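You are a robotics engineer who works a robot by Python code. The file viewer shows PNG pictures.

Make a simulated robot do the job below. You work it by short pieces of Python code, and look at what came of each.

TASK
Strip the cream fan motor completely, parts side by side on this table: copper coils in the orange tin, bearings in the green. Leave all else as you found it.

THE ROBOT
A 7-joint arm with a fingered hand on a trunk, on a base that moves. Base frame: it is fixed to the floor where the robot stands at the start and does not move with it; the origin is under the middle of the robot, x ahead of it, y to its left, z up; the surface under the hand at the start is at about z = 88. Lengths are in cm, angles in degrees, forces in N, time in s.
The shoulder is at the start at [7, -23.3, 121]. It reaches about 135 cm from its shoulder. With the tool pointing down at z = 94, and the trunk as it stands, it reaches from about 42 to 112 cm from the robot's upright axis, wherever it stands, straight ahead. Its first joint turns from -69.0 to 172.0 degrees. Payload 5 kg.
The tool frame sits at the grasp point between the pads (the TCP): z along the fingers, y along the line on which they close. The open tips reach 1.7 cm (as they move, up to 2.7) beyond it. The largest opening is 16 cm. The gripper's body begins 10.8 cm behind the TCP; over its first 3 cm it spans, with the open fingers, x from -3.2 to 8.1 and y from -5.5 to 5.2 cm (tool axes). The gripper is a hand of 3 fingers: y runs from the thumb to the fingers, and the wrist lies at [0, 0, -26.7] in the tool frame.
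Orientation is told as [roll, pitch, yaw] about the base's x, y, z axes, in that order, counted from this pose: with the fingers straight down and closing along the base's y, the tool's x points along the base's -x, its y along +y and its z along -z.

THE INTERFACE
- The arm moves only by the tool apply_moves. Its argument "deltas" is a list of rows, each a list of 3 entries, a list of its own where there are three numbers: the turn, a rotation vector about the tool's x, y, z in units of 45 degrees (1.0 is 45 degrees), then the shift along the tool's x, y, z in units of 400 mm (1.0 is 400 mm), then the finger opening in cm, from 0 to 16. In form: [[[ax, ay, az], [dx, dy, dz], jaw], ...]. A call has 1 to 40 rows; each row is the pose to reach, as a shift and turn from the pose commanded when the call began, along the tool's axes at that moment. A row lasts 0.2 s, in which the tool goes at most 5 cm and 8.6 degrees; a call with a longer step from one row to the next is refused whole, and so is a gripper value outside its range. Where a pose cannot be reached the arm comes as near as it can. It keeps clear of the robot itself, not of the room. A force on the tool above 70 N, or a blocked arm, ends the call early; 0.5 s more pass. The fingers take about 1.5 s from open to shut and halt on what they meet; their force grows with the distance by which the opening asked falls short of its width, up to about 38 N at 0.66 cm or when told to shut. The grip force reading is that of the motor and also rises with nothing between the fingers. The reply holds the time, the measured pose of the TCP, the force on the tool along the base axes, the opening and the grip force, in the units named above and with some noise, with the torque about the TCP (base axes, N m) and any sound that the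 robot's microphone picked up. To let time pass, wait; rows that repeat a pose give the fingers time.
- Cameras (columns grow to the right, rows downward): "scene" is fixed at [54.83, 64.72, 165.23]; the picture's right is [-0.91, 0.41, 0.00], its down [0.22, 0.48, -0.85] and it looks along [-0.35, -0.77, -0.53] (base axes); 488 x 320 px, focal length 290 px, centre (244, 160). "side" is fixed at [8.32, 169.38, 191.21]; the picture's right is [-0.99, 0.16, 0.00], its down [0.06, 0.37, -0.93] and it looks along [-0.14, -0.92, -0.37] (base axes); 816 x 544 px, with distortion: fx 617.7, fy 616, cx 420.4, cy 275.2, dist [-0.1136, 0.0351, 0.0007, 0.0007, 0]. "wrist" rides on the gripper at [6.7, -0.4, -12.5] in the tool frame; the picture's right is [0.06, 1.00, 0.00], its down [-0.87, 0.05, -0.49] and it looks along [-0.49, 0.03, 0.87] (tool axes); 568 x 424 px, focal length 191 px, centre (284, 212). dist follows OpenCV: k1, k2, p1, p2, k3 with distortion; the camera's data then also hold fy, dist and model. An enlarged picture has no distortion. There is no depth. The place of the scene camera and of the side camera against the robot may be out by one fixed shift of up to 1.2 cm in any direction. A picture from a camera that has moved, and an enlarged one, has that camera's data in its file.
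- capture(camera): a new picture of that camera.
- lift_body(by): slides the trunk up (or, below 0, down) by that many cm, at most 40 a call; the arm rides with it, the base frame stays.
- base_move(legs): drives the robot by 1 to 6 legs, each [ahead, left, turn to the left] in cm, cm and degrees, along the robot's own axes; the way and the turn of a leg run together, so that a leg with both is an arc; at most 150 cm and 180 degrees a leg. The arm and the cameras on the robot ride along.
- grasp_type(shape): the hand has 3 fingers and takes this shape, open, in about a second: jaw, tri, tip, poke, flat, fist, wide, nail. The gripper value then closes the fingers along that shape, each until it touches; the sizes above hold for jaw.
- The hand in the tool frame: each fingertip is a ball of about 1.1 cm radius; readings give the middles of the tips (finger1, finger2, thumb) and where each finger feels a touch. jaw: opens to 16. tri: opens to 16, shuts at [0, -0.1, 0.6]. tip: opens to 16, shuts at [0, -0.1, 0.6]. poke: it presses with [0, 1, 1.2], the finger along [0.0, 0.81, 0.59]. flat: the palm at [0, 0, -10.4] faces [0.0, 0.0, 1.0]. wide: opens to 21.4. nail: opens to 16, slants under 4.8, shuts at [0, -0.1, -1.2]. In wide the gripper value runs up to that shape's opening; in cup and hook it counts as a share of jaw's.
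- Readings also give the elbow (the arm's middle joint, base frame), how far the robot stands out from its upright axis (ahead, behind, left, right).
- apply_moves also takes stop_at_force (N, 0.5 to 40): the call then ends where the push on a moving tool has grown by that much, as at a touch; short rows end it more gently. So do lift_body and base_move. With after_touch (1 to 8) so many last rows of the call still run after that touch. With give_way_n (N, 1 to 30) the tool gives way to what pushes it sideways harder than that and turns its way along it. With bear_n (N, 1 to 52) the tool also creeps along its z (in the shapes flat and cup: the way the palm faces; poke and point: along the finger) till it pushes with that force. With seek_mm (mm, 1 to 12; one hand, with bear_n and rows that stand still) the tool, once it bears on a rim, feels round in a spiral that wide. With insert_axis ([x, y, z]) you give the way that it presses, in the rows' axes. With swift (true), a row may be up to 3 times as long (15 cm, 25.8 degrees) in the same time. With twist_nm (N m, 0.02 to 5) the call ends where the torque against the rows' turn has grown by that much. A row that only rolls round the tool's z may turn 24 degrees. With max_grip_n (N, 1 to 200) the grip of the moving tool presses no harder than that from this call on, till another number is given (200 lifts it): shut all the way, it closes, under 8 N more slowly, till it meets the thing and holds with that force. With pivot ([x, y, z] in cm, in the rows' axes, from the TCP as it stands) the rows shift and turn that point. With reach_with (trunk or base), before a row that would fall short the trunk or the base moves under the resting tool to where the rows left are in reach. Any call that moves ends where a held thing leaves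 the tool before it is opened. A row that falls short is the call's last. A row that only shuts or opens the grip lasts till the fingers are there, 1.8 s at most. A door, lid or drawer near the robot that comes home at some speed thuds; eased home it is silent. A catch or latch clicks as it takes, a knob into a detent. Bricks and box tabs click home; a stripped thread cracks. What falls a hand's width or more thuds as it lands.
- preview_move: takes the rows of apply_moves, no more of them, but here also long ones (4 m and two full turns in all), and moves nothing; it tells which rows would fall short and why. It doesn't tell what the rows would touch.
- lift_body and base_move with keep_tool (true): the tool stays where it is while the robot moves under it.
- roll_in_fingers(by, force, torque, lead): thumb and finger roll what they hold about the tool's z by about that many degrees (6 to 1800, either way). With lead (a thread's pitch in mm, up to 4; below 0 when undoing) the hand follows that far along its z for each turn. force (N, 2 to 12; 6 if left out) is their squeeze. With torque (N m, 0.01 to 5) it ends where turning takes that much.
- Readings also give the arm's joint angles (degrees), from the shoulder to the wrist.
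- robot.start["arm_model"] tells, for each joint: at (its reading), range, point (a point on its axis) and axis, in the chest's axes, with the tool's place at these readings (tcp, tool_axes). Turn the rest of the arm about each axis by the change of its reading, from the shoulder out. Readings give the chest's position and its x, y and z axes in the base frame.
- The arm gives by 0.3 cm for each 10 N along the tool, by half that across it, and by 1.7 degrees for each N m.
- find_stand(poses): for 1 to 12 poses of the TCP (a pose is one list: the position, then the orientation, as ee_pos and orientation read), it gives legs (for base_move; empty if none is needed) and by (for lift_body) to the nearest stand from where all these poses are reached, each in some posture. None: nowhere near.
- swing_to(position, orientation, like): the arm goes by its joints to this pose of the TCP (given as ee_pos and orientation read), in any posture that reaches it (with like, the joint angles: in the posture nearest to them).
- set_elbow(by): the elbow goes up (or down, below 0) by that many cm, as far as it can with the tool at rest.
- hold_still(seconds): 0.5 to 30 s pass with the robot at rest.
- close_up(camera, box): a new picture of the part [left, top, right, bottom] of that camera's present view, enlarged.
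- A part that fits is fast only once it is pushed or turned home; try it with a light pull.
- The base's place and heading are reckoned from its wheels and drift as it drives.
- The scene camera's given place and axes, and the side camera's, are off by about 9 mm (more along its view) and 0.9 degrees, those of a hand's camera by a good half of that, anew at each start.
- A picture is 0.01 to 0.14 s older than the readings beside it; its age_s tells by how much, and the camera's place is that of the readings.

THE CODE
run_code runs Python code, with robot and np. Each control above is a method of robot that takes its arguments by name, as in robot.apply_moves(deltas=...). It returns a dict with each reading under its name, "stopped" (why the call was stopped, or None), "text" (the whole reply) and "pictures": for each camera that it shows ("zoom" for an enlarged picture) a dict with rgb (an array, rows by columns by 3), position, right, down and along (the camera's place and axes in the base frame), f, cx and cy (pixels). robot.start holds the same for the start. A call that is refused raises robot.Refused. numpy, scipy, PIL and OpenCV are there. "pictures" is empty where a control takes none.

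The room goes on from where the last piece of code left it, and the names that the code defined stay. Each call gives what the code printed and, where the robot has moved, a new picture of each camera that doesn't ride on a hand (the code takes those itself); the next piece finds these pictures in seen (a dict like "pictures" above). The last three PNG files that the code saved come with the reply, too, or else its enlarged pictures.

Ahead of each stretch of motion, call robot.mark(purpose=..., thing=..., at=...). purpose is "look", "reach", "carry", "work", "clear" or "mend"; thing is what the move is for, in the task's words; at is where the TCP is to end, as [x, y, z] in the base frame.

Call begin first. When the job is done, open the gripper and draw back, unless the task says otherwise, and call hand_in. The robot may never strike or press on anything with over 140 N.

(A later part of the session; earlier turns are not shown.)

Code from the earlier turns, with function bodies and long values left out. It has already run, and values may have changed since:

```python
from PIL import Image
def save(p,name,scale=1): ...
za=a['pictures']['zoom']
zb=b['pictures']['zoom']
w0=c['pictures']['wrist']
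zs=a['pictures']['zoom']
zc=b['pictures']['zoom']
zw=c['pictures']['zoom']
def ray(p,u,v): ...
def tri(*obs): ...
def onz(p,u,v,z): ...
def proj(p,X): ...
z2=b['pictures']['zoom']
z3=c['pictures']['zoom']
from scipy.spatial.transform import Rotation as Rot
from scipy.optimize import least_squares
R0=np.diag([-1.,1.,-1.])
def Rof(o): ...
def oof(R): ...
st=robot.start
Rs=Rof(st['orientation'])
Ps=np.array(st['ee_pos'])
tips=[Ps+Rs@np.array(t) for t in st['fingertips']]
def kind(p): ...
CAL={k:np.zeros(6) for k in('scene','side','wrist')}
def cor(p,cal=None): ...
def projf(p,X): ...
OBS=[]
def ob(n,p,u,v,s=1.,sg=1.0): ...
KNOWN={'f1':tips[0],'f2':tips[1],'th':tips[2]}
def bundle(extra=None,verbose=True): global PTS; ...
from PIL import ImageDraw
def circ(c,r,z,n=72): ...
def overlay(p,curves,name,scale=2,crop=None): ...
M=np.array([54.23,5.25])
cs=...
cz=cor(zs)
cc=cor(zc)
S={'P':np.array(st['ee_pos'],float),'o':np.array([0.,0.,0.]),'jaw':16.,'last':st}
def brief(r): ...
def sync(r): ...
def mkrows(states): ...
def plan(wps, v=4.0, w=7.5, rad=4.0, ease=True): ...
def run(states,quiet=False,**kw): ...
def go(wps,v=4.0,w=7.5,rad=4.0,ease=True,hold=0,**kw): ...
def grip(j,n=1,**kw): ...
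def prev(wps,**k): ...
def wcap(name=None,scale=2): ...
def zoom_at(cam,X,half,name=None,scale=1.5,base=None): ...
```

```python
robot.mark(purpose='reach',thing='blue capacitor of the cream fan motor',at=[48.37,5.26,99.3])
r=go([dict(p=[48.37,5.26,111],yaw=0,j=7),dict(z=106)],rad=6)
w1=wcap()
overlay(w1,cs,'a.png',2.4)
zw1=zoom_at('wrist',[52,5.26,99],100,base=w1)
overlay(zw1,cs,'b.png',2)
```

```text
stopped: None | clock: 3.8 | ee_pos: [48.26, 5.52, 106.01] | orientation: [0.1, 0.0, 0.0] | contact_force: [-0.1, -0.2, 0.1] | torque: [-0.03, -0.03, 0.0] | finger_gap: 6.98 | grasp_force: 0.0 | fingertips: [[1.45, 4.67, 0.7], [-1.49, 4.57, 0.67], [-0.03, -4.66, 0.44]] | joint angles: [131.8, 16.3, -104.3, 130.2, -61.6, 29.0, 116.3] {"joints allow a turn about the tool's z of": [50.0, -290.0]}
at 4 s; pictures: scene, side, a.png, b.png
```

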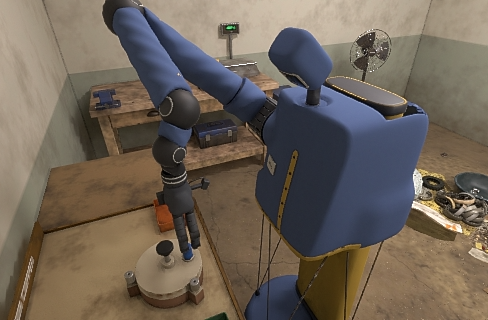

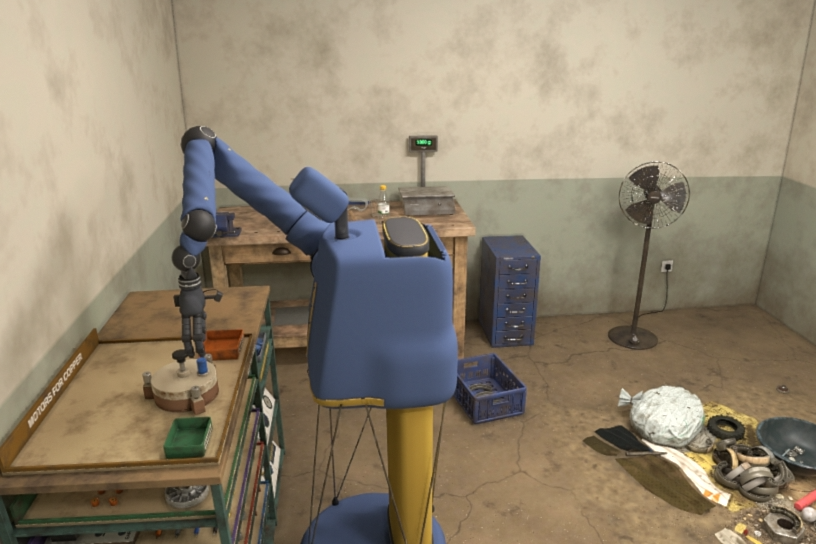

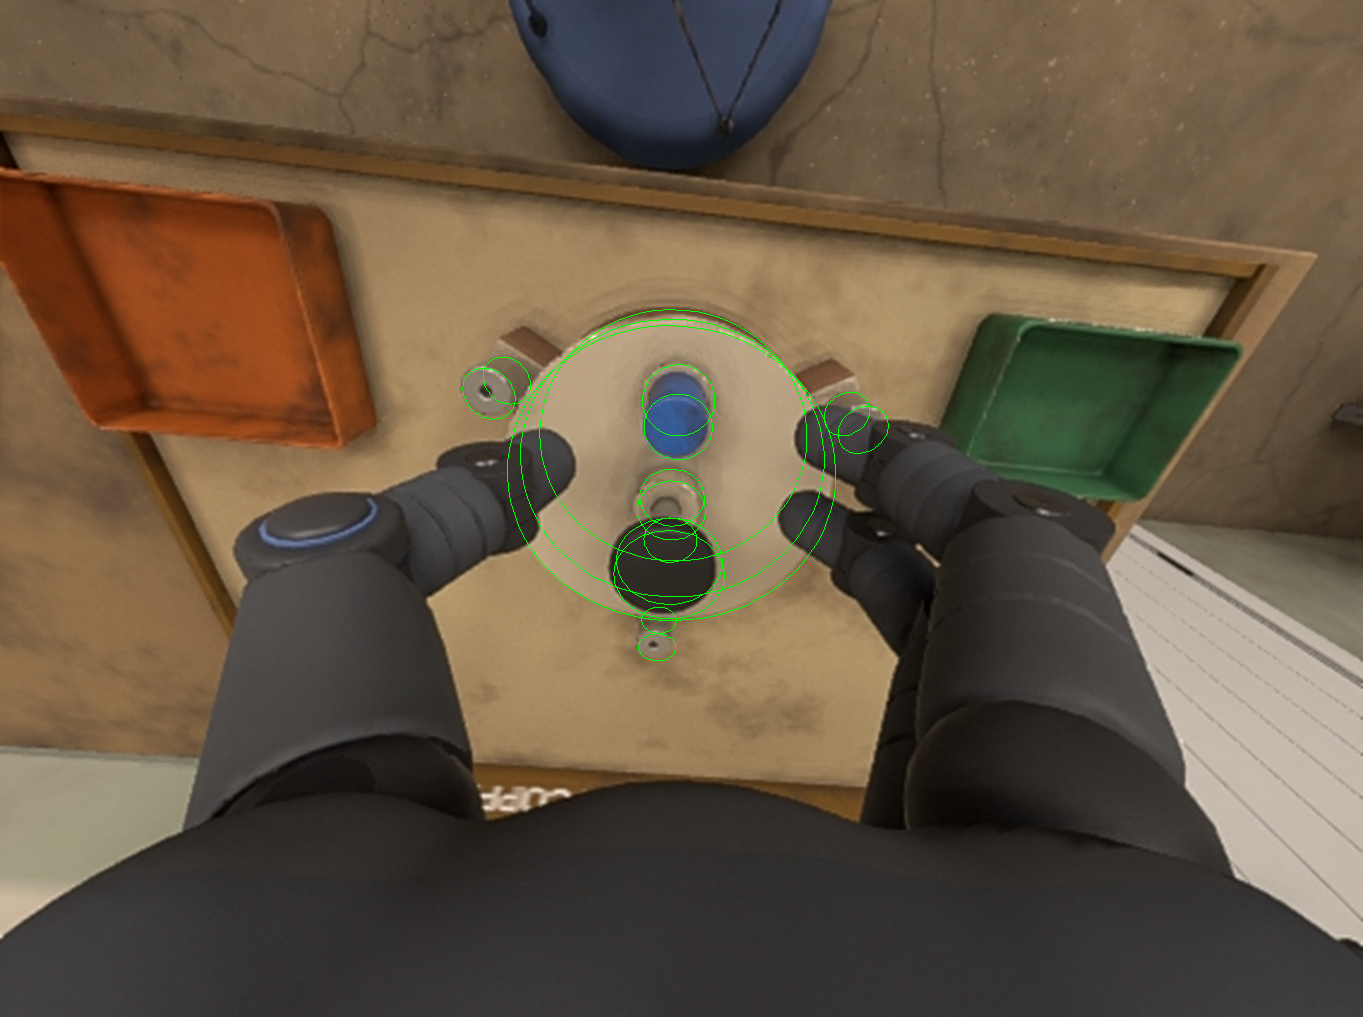

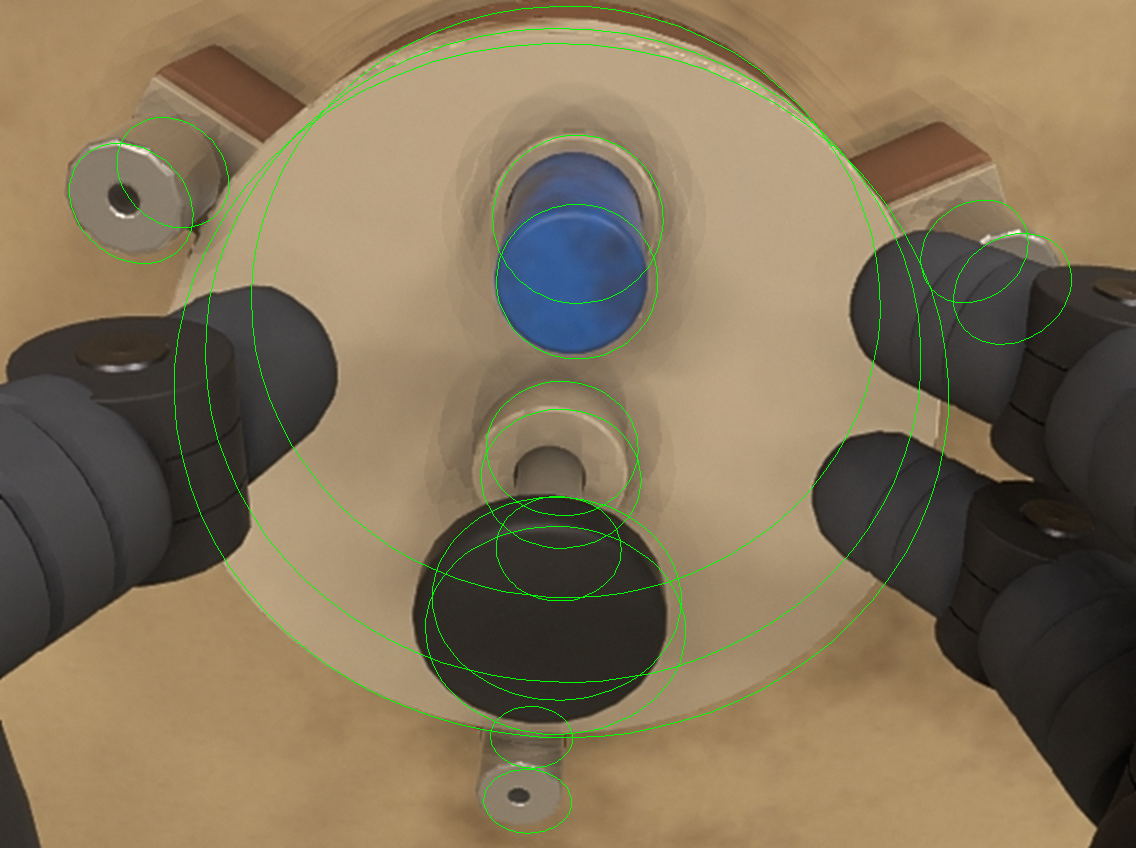

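```python
ob('C',zw1,123,200,2);ob('A',zw1,519,796,2);ob('cap',zw1,571,279,2,1.5);ob('knob',zw1,540,622,2,2);ob('boss',zw1,549,477,2,1.5)
ob('or1',w1,340,446,2.4,1);ob('or1',zs,762,275,1.5,2);ob('or1',zc,566,303,2,1.5)
ob('gr1',w1,1027,318,2.4,1.5);ob('gr1',zs,801,499,1.5,2);ob('gr1',zc,806,614,2,1.5)
EX=lambda P:[(P['A'][2]-P['B'][2])/.1,(P['A'][2]-P['C'][2])/.1,(P['tab1'][2]-P['tab2'][2])/.1,(P['tc'][2]-P['lugB'][2])/.2]
bundle(EX)
print(S['last']['text'])
```

```text
scene [-0.61 -0.29 -0.27 -0.21 -1.08  0.43]
side [ 0.14  0.54  0.56  0.02 -0.32 -0.3 ]
wrist [-0.    0.55 -0.77 -0.02 -0.11 -0.7 ]
A [64.99  4.71 96.96] [(0.4, -0.0), (-0.4, 0.1), (-0.3, -0.3), (0.3, 0.4)]
B [49.05 14.42 96.95] [(-0.0, -0.2), (0.0, 0.2)]
C [48.54 -4.21 96.98] [(-0.5, 0.1), (0.2, -0.0), (-0.1, -0.2), (-0.0, -0.2)]
boss [54.18  5.   97.49] [(-0.2, -0.2), (0.1, -0.8), (-0.4, -0.0), (0.5, -0.1)]
cap [ 48.29   5.13 100.69] [(0.1, -0.0), (0.3, 0.2), (-0.1, 0.1)]
gr1 [43.66 23.61 92.75] [(0.2, -0.0), (0.4, 0.2), (-0.6, -0.1)]
knob [ 54.11   4.98 103.17] [(0.4, 0.6), (0.3, -0.3), (-0.1, 0.6)]
lugB [49.65 16.39 89.19] [(-0.0, -0.1), (0.0, 0.1)]
or1 [ 53.87 -15.45  92.68] [(0.0, -0.1), (-0.3, -0.0), (0.0, -0.1)]
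sign [ 92.22 -32.6   95.  ] [(-0.3, -0.0), (0.1, -0.3), (0.1, -0.5)]
tab1 [ 95.81 -83.59  87.34] [(0.1, -0.5), (-0.3, 0.1), (0.2, -0.3), (0.0, 0.0)]
tab2 [ 36.07 -81.65  87.34] [(0.2, -0.2), (-0.2, 0.4)]
tc [ 92.13 -32.    89.21] [(-0.3, -0.1), (0.1, 0.0), (-0.1, -0.4)]
f1 [(-0.5, 0.0), (0.1, 0.0), (0.4, 0.2)]
f2 [(-0.2, -0.1), (-0.0, 0.1), (-0.1, 0.2)]
th [(0.5, 0.3), (-0.5, 0.1)]
clock: 3.8
ee_pos: [48.26, 5.52, 106.01]
orientation: [0.1, 0.0, 0.0]
contact_force: [-0.1, -0.2, 0.1]
torque: [-0.03, -0.03, 0.0]
finger_gap: 6.98
grasp_force: 0.0
shape: jaw
fingertips: [[1.45, 4.67, 0.7], [-1.49, 4.57, 0.67], [-0.03, -4.66, 0.44]]
joint angles: [131.8, 16.3, -104.3, 130.2, -61.6, 29.0, 116.3]
elbow: [48.73, -35.72, 156.86]
joints allow a turn about the tool's z of: [50.0, -290.0]
trunk travel left (down, up): [-60.0, 34.0]
robot x, y, heading: [0.07, 0.25, 0.1]
stands out: [58.4, 28.0, 28.0, 44.9]
chest position: [0.42, -0.13, 120.98]
chest axes: [[1.0, 0.0, -0.0037], [0.0, 1.0, 0.0022], [0.0037, -0.0022, 1.0]]
at 4 s; pictures: none, as the robot has not moved
```

```python
def syncp(): S['P']=np.array(S['last']['ee_pos'],float)
syncp()
r=go([dict(p=[48.3,4.88,99.4],yaw=0,j=5)],v=3)
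r=grip(0,max_grip_n=20)
print(r['text'])
robot.mark(purpose='work',thing='blue capacitor: pull it out of its socket',at=[48.3,4.88,102.4])
r=go([dict(z=102.4)],v=0.5,stop_at_force=20)
zoom_at('side',[50,5.1,99],68,'a.png',1.3); wcap('b.png')
```

```text
stopped: None | clock: 5.2 | ee_pos: [48.5, 4.77, 99.37] | orientation: [0.1, 0.0, 0.0] | contact_force: [-0.4, 1.1, 0.4] | torque: [0.02, 0.0, 0.01] | finger_gap: 5.02 | grasp_force: 0.0 | fingertips: [[1.42, 3.58, 0.68], [-1.49, 3.53, 0.56], [0.06, -3.69, 0.48]] | joint angles: [127.3, 14.9, -108.2, 132.1, -59.9, 21.5, 117.2] {"joints allow a turn about the tool's z of": [50.0, -290.0]}
stopped: None | clock: 7.1 | ee_pos: [48.5, 4.81, 99.37] | orientation: [0.2, 0.0, 0.0] | contact_force: [0.3, 0.7, 0.1] | torque: [0.04, 0.01, 0.02] | finger_gap: 1.99 | grasp_force: 13.5 | fingertips: [[1.41, 1.95, 0.63], [-1.56, 2.12, 0.62], [-0.09, -1.91, 0.37]] | joint angles: [127.3, 14.9, -108.2, 132.1, -59.9, 21.4, 117.2] {'mean force': [-0.16, 0.21, 0.2], 'touch': [[1.08, 1.28, 0.6], [-0.86, 1.53, 0.57], [-0.02, -1.07, 0.39]], "joints allow a turn about the tool's z of": [50.0, -290.0]}
clock: 7.1
ee_pos: [48.5, 4.81, 99.37]
orientation: [0.2, 0.0, 0.0]
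contact_force: [0.3, 0.7, 0.1]
mean force: [-0.16, 0.21, 0.2]
torque: [0.04, 0.01, 0.02]
finger_gap: 1.99
grasp_force: 13.5
shape: jaw
fingertips: [[1.41, 1.95, 0.63], [-1.56, 2.12, 0.62], [-0.09, -1.91, 0.37]]
touch: [[1.08, 1.28, 0.6], [-0.86, 1.53, 0.57], [-0.02, -1.07, 0.39]]
joint angles: [127.3, 14.9, -108.2, 132.1, -59.9, 21.4, 117.2]
elbow: [51.56, -34.39, 153.4]
joints allow a turn about the tool's z of: [50.0, -290.0]
trunk travel left (down, up): [-60.0, 34.0]
robot x, y, heading: [0.07, 0.25, 0.1]
stands out: [61.5, 28.0, 28.0, 44.1]
chest position: [0.49, -0.31, 120.87]
chest axes: [[1.0, 0.0, -0.0039], [0.0, 1.0, 0.0021], [0.0039, -0.0021, 1.0]]
stopped: None | clock: 9.0 | ee_pos: [48.3, 4.63, 102.36] | orientation: [0.1, 0.0, 0.0] | contact_force: [0.1, -0.8, 0.8] | torque: [0.02, 0.0, 0.03] | finger_gap: 1.92 | grasp_force: 13.9 | fingertips: [[1.41, 1.95, 0.63], [-1.56, 2.12, 0.62], [-0.09, -1.91, 0.37]] | joint angles: [129.4, 16.1, -106.3, 131.8, -60.9, 24.9, 116.8] {'touch': [[0.97, 1.24, 0.57], [-0.88, 1.52, 0.61], [0.03, -0.95, 0.37]], "joints allow a turn about the tool's z of": [50.0, -290.0], 'heard': 'pop'}
at 9 s; pictures: scene, side, a.png, b.png
```

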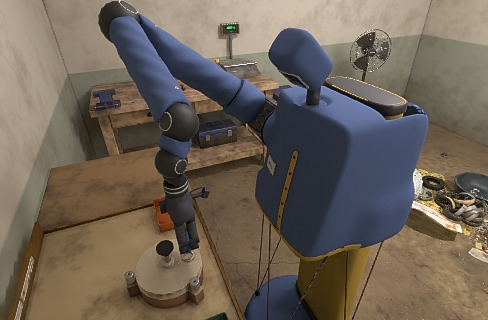

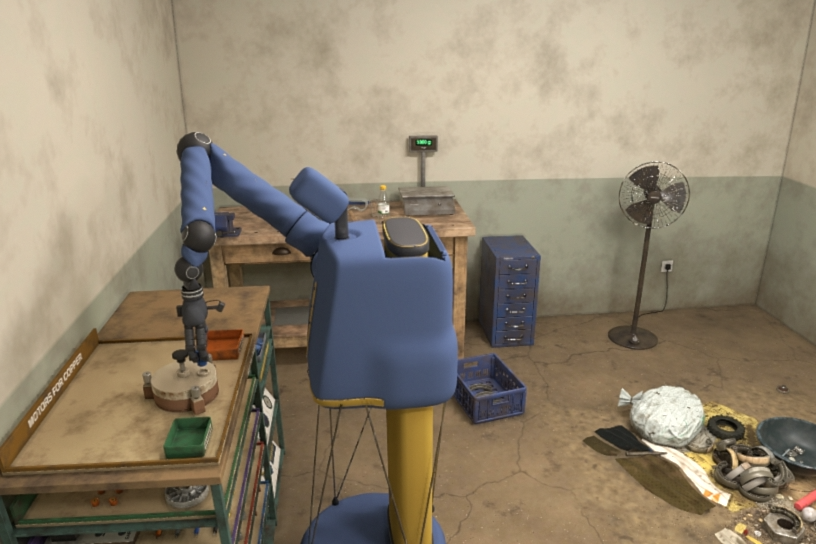

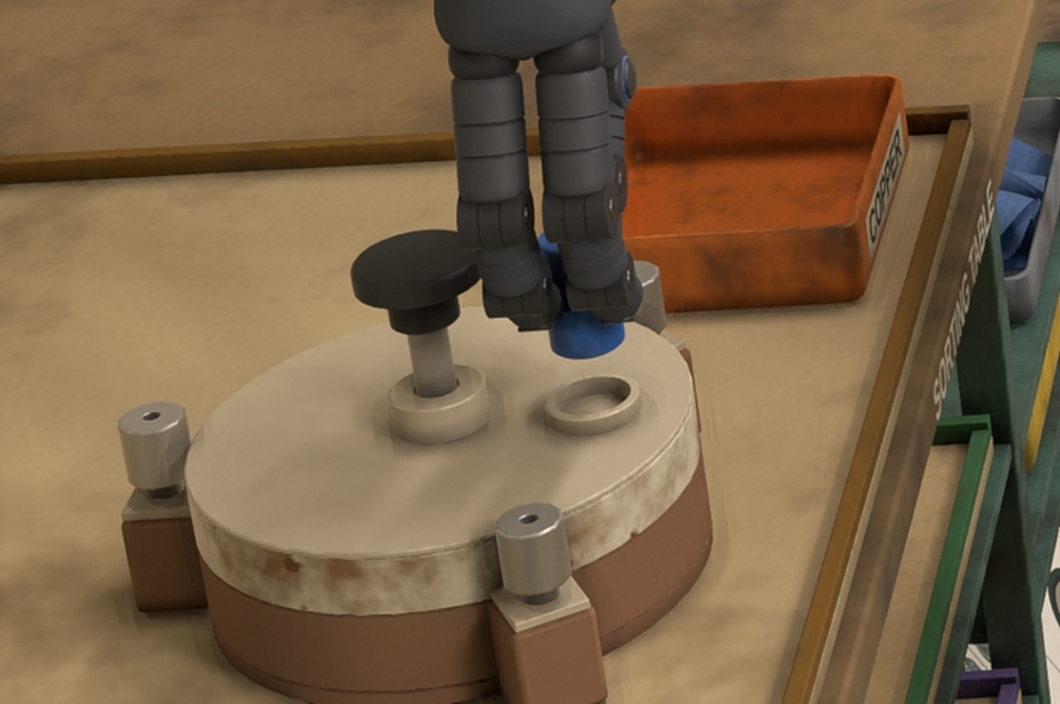

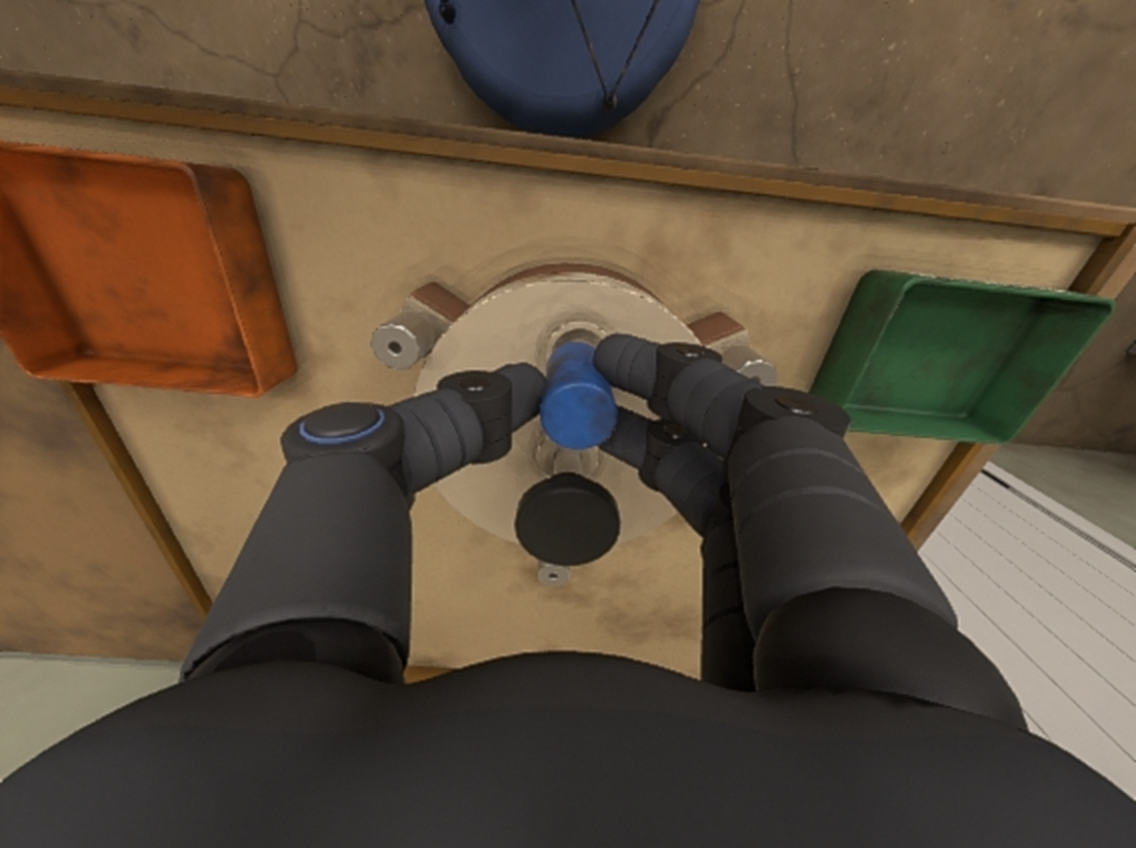

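```python
syncp()
robot.mark(purpose='carry',thing='blue capacitor to the table',at=[60,30,92.6])
r=go([dict(z=107),dict(p=[60,30,105]),dict(z=93.4)],rad=5)
r=go([dict(z=92.0)],v=0.3,ease=False,stop_at_force=2.5)
zoom_at('side',[60,30,92],68,'a.png',1.3)
```

```text
stopped: None | clock: 12.7 | ee_pos: [59.96, 30.01, 93.41] | orientation: [0.1, 0.0, 0.0] | contact_force: [-0.8, -0.3, 0.0] | torque: [0.0, -0.04, -0.02] | finger_gap: 1.89 | grasp_force: 14.0 | fingertips: [[1.41, 1.95, 0.63], [-1.56, 2.12, 0.62], [-0.09, -1.91, 0.37]] | joint angles: [120.2, -10.5, -112.4, 97.2, -58.2, 25.9, 109.2] {'touch': [[0.96, 1.29, 0.55], [-0.95, 1.5, 0.6], [-0.05, -0.93, 0.38]], "joints allow a turn about the tool's z of": [70.0, -110.0]}
stopped: stopped in row 5: the force on the tool changed by as much as was asked; the commanded pose now lies on the row's line, as far along as the tool got | clock: 14.3 | ee_pos: [59.96, 30.01, 92.42] | orientation: [0.1, 0.0, 0.0] | contact_force: [-0.5, -0.2, 0.1] | torque: [0.0, 0.0, -0.06] | finger_gap: 1.9 | grasp_force: 15.6 | fingertips: [[1.41, 1.95, 0.63], [-1.5, 2.09, 0.6], [-0.09, -1.91, 0.37]] | joint angles: [119.4, -10.6, -112.8, 97.1, -58.1, 25.1, 109.1] {'touch': [[1.04, 1.4, 0.54], [-0.94, 1.49, 0.65], [-0.15, -0.96, 0.43]], "joints allow a turn about the tool's z of": [70.0, -120.0], 'stopped in row 5': "the force on the tool changed by as much as was asked; the commanded pose now lies on the row's line, as far along as the tool got"}
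at 14 s; pictures: scene, side, a.png
```

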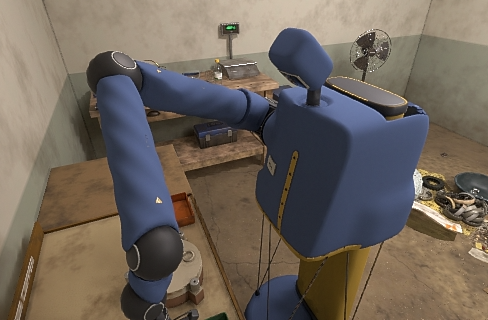

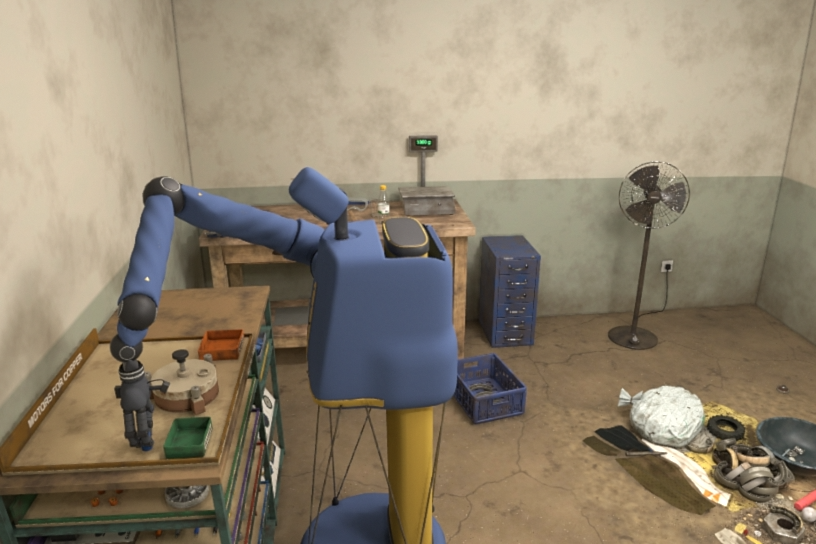

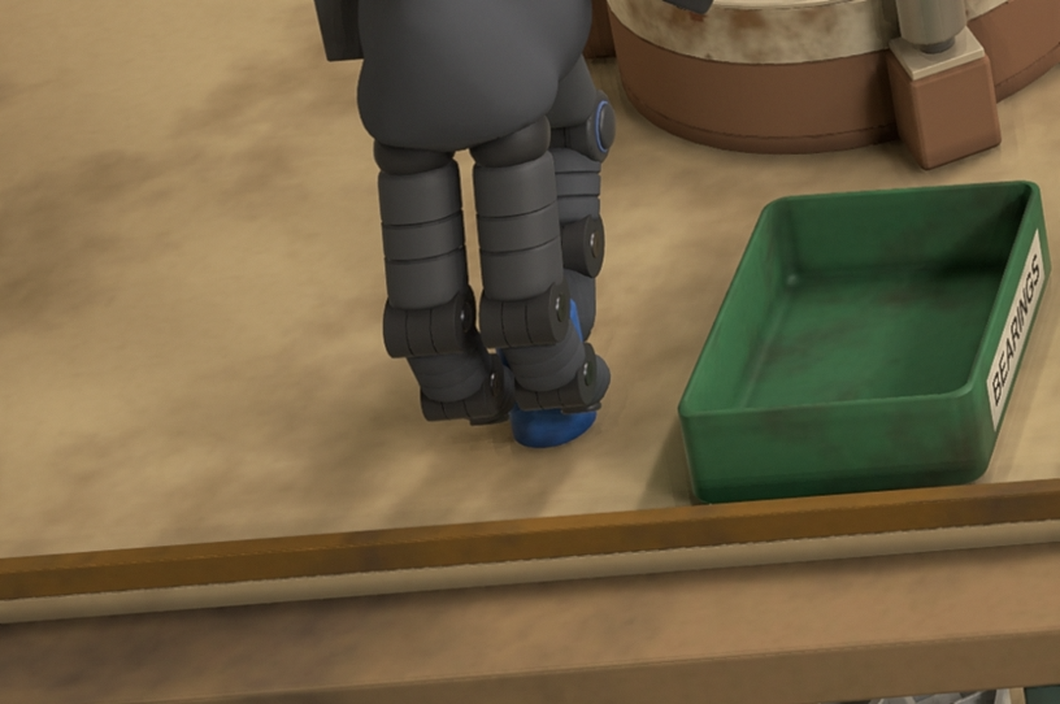

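```python
robot.mark(purpose='clear',thing='blue capacitor',at=[60,30,99])
r=grip(4.2,quiet=True)
robot.mark(purpose='reach',thing='black knob on the motor shaft',at=[54.15,4.85,103.15])
r=go([dict(z=102,j=5),dict(p=[55.5,12,109],j=7.5),dict(p=[54.15,4.85,109],r=2),dict(z=106)],rad=5)
M=np.array([54.17,5.0])
def motor_curves():
    c=[circ(M,9.35,96.0),circ(M,1.85,97.5),circ(M,2.4,103.2)]
    for n in 'ABC': c+=[circ(PTS[n],1.2,97)]
    return c
w2=wcap(); zw2=zoom_at('wrist',[54,5,99],120,base=w2); overlay(zw2,motor_curves(),'a.png',2)
```

```text
stopped: None | clock: 19.2 | ee_pos: [54.24, 5.0, 106.15] | orientation: [0.1, 0.0, 0.0] | contact_force: [-0.7, 0.6, 0.5] | torque: [0.0, 0.02, 0.0] | finger_gap: 7.42 | grasp_force: 0.0 | fingertips: [[1.51, 4.66, 0.58], [-1.54, 4.78, 0.63], [0.06, -4.93, 0.4]] | joint angles: [131.2, 16.8, -107.9, 124.2, -62.9, 29.4, 108.3] {"joints allow a turn about the tool's z of": [60.0, -280.0]}
at 19 s; pictures: scene, side, a.png
```

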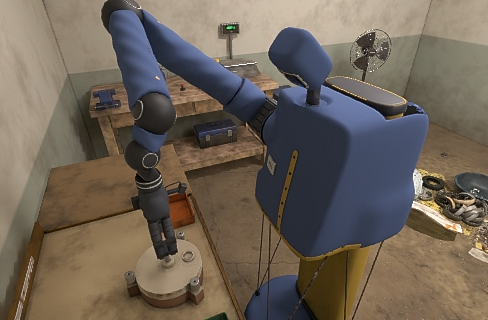

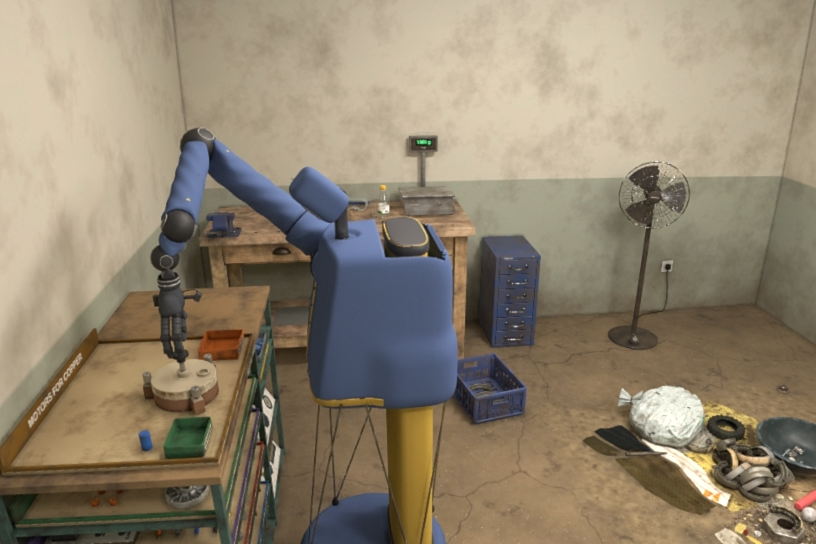

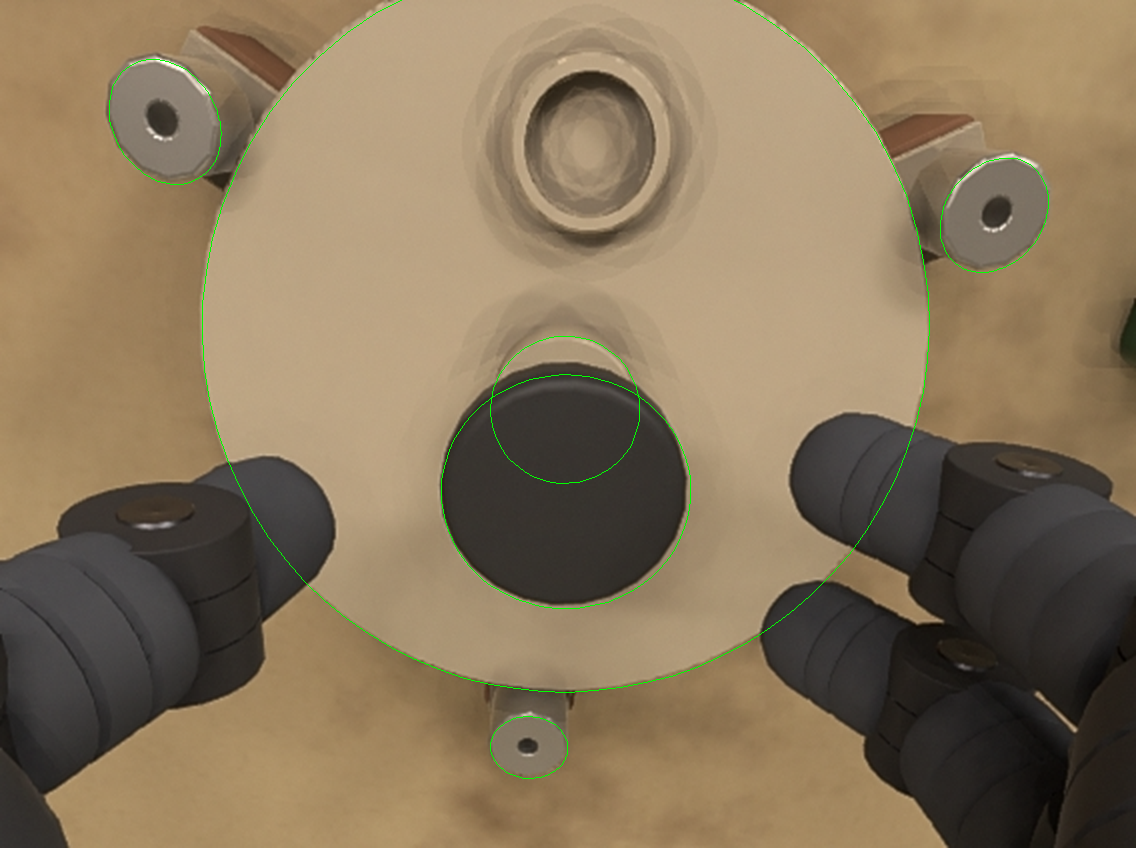

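```python
ob('C',zw2,162,118,2);ob('A',zw2,528,746,2);ob('B',zw2,996,212,2);ob('knob',zw2,564,492,2,2)
syncp()
r=go([dict(p=[54.1,4.9,103.15],j=6.5)],v=2.5)
r=grip(0,max_grip_n=20)
robot.mark(purpose='work',thing='black knob: pull it off the shaft',at=[54.1,4.9,106.2])
r=go([dict(z=106.2)],v=0.4,stop_at_force=14)
zoom_at('side',[54,5.1,99],68,'a.png',1.3); wcap('b.png')
```

```text
stopped: None | clock: 20.3 | ee_pos: [53.88, 4.93, 103.15] | orientation: [0.1, 0.0, 0.0] | contact_force: [0.2, -0.2, -0.1] | torque: [-0.06, 0.03, 0.0] | finger_gap: 6.19 | grasp_force: 0.0 | fingertips: [[1.5, 4.12, 0.56], [-1.52, 4.24, 0.61], [-0.03, -4.16, 0.43]] | joint angles: [129.3, 16.1, -109.3, 125.2, -61.8, 26.3, 109.3] {"joints allow a turn about the tool's z of": [60.0, -290.0]}
stopped: None | clock: 21.8 | ee_pos: [54.05, 5.08, 103.1] | orientation: [0.1, 0.0, 0.0] | contact_force: [0.4, 0.3, -1.2] | torque: [0.0, -0.03, 0.03] | finger_gap: 4.04 | grasp_force: 16.2 | fingertips: [[1.44, 2.91, 0.52], [-1.52, 3.07, 0.58], [0.05, -3.14, 0.53]] | joint angles: [129.3, 16.1, -109.3, 125.2, -61.8, 26.3, 109.2] {'mean force': [-0.15, -0.19, 0.06], 'touch': [[1.1, 2.25, 0.53], [-1.14, 2.41, 0.64], [-0.25, -2.3, 0.5]], "joints allow a turn about the tool's z of": [60.0, -290.0]}
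stopped: None | clock: 23.8 | ee_pos: [54.07, 4.98, 106.23] | orientation: [0.1, 0.0, 0.0] | contact_force: [0.4, -0.1, 0.1] | torque: [0.01, -0.02, 0.02] | finger_gap: 3.87 | grasp_force: 20.0 | fingertips: [[1.54, 2.79, 0.6], [-1.52, 3.07, 0.58], [0.0, -3.05, 0.48]] | joint angles: [131.6, 16.7, -108.3, 124.4, -62.5, 29.6, 108.5] {'touch': [[1.11, 2.23, 0.61], [-1.13, 2.46, 0.61], [-0.2, -2.25, 0.44]], "joints allow a turn about the tool's z of": [60.0, -280.0], 'heard': 'pop'}
at 24 s; pictures: scene, side, a.png, b.png
```

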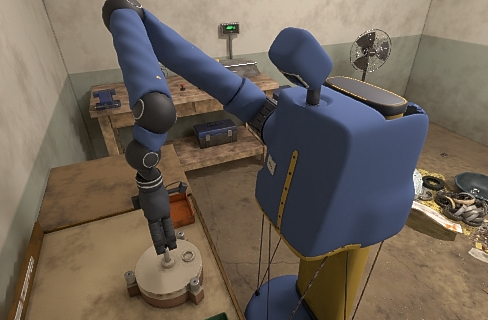

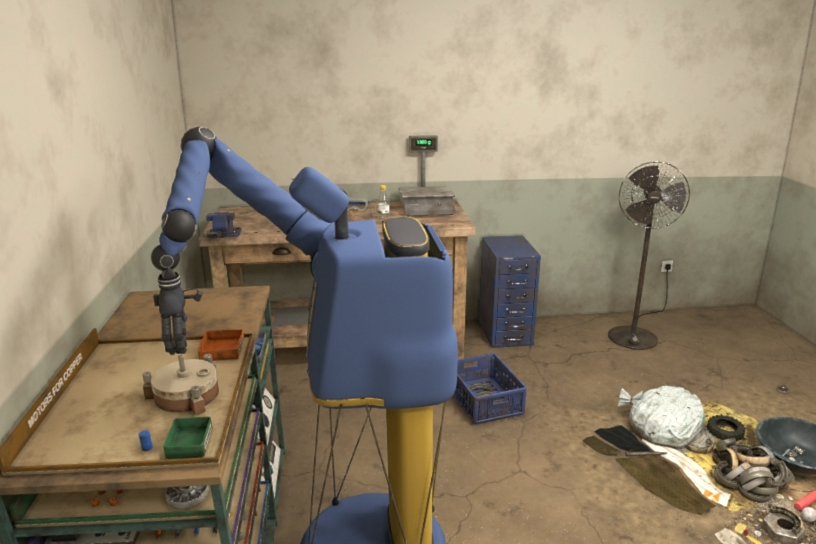

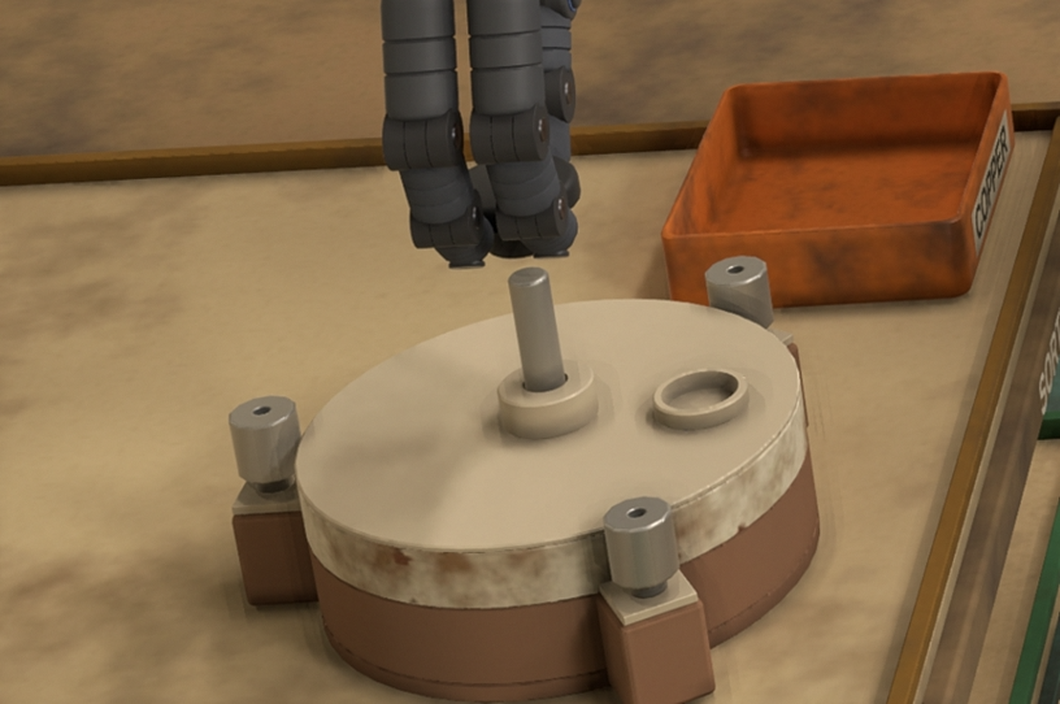

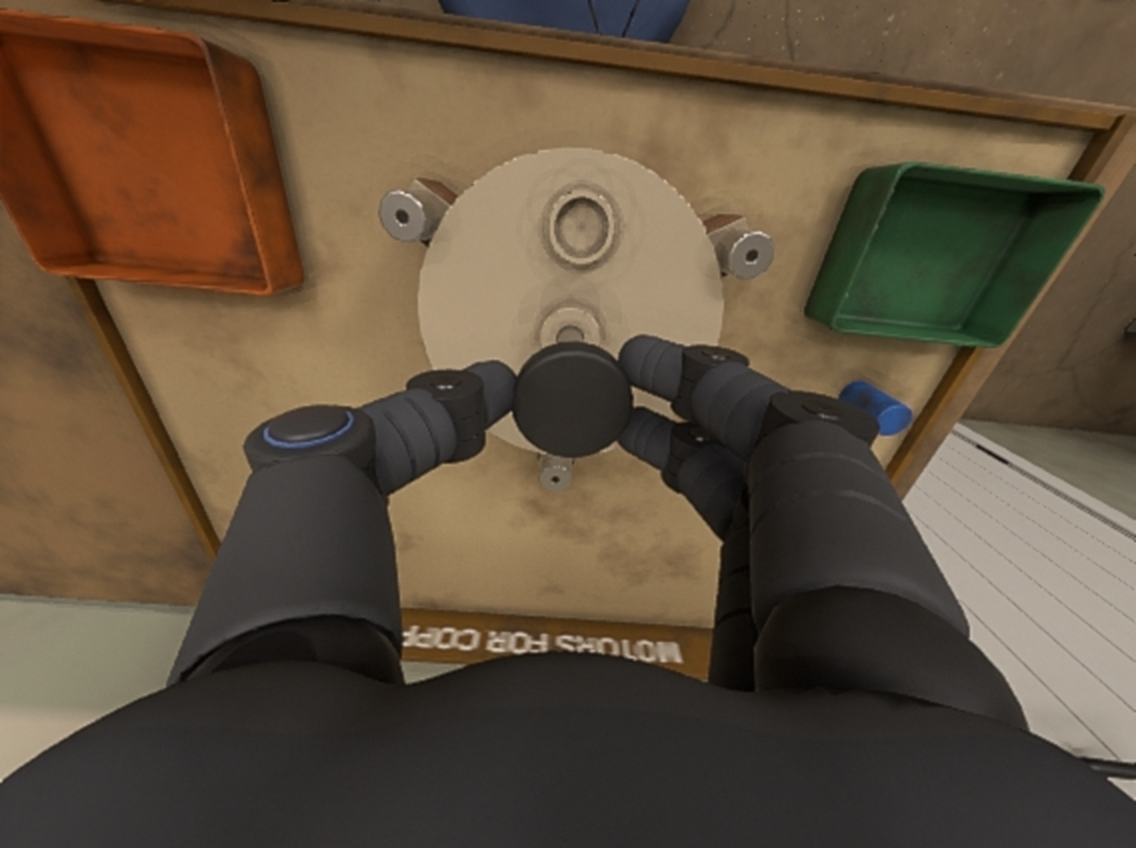

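```python
syncp()
robot.mark(purpose='carry',thing='black knob to the table',at=[66.5,30,91.6])
r=go([dict(z=108,r=2),dict(p=[66.5,30,104]),dict(z=92.3)],rad=6)
r=go([dict(z=91.0)],v=0.3,ease=False,stop_at_force=2.5)
zoom_at('side',[66,30,92],68,'a.png',1.3)
```

```text
stopped: None | clock: 27.4 | ee_pos: [66.49, 29.7, 92.27] | orientation: [0.1, 0.0, 0.0] | contact_force: [0.4, 0.2, 0.0] | torque: [-0.01, 0.01, 0.0] | finger_gap: 3.81 | grasp_force: 19.7 | fingertips: [[1.54, 2.79, 0.6], [-1.52, 3.07, 0.58], [0.0, -3.05, 0.48]] | joint angles: [118.0, -10.7, -115.5, 89.7, -58.9, 27.5, 101.9] {'touch': [[1.1, 2.15, 0.57], [-1.23, 2.38, 0.55], [-0.18, -2.17, 0.47]], "joints allow a turn about the tool's z of": [80.0, -110.0]}
stopped: stopped in row 4: the force on the tool changed by as much as was asked; the commanded pose now lies on the row's line, as far along as the tool got | clock: 28.8 | ee_pos: [66.49, 29.73, 91.52] | orientation: [0.1, 0.0, 0.0] | contact_force: [-0.7, -0.4, 0.0] | torque: [-0.01, 0.02, 0.01] | finger_gap: 3.83 | grasp_force: 19.0 | fingertips: [[1.54, 2.79, 0.6], [-1.52, 3.07, 0.58], [0.0, -3.05, 0.48]] | joint angles: [117.5, -10.8, -115.7, 89.6, -58.8, 26.9, 101.8] {'touch': [[1.07, 2.18, 0.63], [-1.19, 2.43, 0.56], [-0.19, -2.25, 0.49]], "joints allow a turn about the tool's z of": [80.0, -110.0], 'stopped in row 4': "the force on the tool changed by as much as was asked; the commanded pose now lies on the row's line, as far along as the tool got"}
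at 29 s; pictures: scene, side, a.png
```

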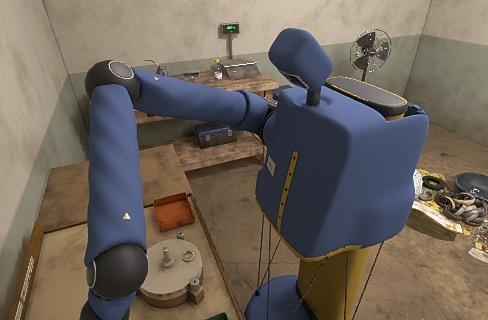

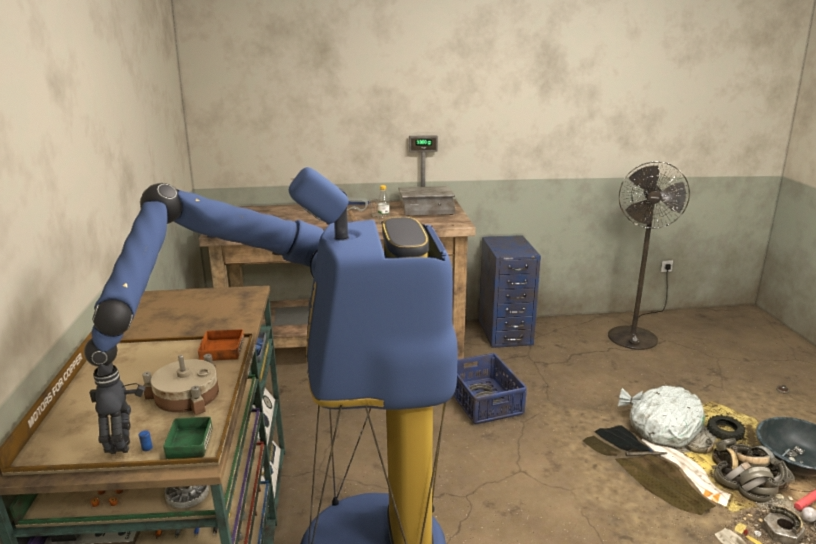

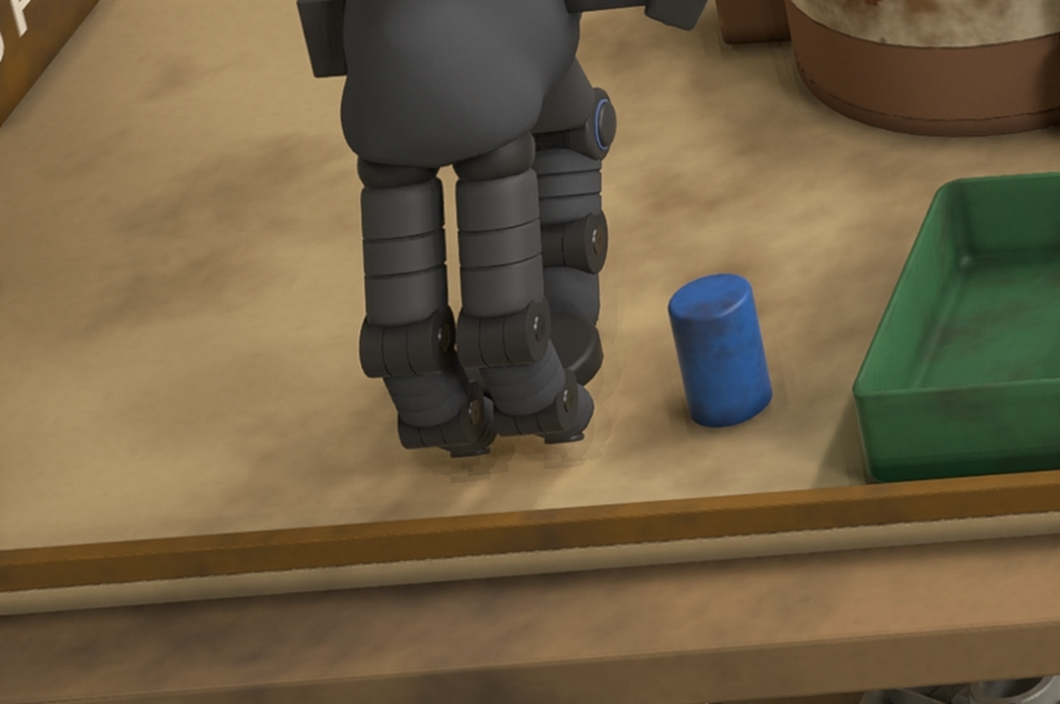

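```python
bundle(EX,verbose=False); print({n:PTS[n].round(2) for n in 'ABC'})
robot.mark(purpose='clear',thing='black knob',at=[66.5,30,99])
r=grip(6.2,quiet=True)
A=PTS['A']
robot.mark(purpose='reach',thing='far cover screw',at=[A[0],A[1],96.8])
r=go([dict(z=102,j=7),dict(p=[A[0],A[1],103],j=12)],rad=6)
r=robot.grasp_type(shape='tip'); brief(r); S['last']=r; S['jaw']=16
w3=wcap(); overlay(w3,motor_curves(),'a.png',2)
zoom_at('side',[65,5,104],68,'b.png',1.3)
```

```text
{'A': array([64.91,  4.73, 97.  ]), 'B': array([48.95, 14.44, 97.01]), 'C': array([48.5 , -4.2 , 97.03])}
stopped: None | clock: 33.0 | ee_pos: [64.95, 4.74, 103.06] | orientation: [0.2, 0.0, 0.0] | contact_force: [0.1, 1.1, 0.4] | torque: [-0.01, -0.02, -0.01] | finger_gap: 11.89 | grasp_force: 0.0 | fingertips: [[1.48, 7.04, 0.69], [-1.44, 6.96, 0.62], [0.07, -7.23, 0.47]] | joint angles: [128.3, 14.5, -115.6, 112.2, -62.0, 28.5, 96.4] {"joints allow a turn about the tool's z of": [80.0, -280.0]}
stopped: None | clock: 33.9 | ee_pos: [64.94, 4.8, 103.02] | orientation: [0.1, 0.0, 0.0] | contact_force: [-0.7, -0.7, 0.0] | torque: [-0.02, 0.01, 0.02] | finger_gap: 15.95 | grasp_force: 0.1 | fingertips: [[1.5, 9.04, 0.66], [-1.54, 9.13, 0.6], [0.04, -9.05, 0.59]] | joint angles: [128.3, 14.6, -115.7, 112.2, -62.0, 28.6, 96.4] {}
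at 34 s; pictures: scene, side, a.png, b.png
```

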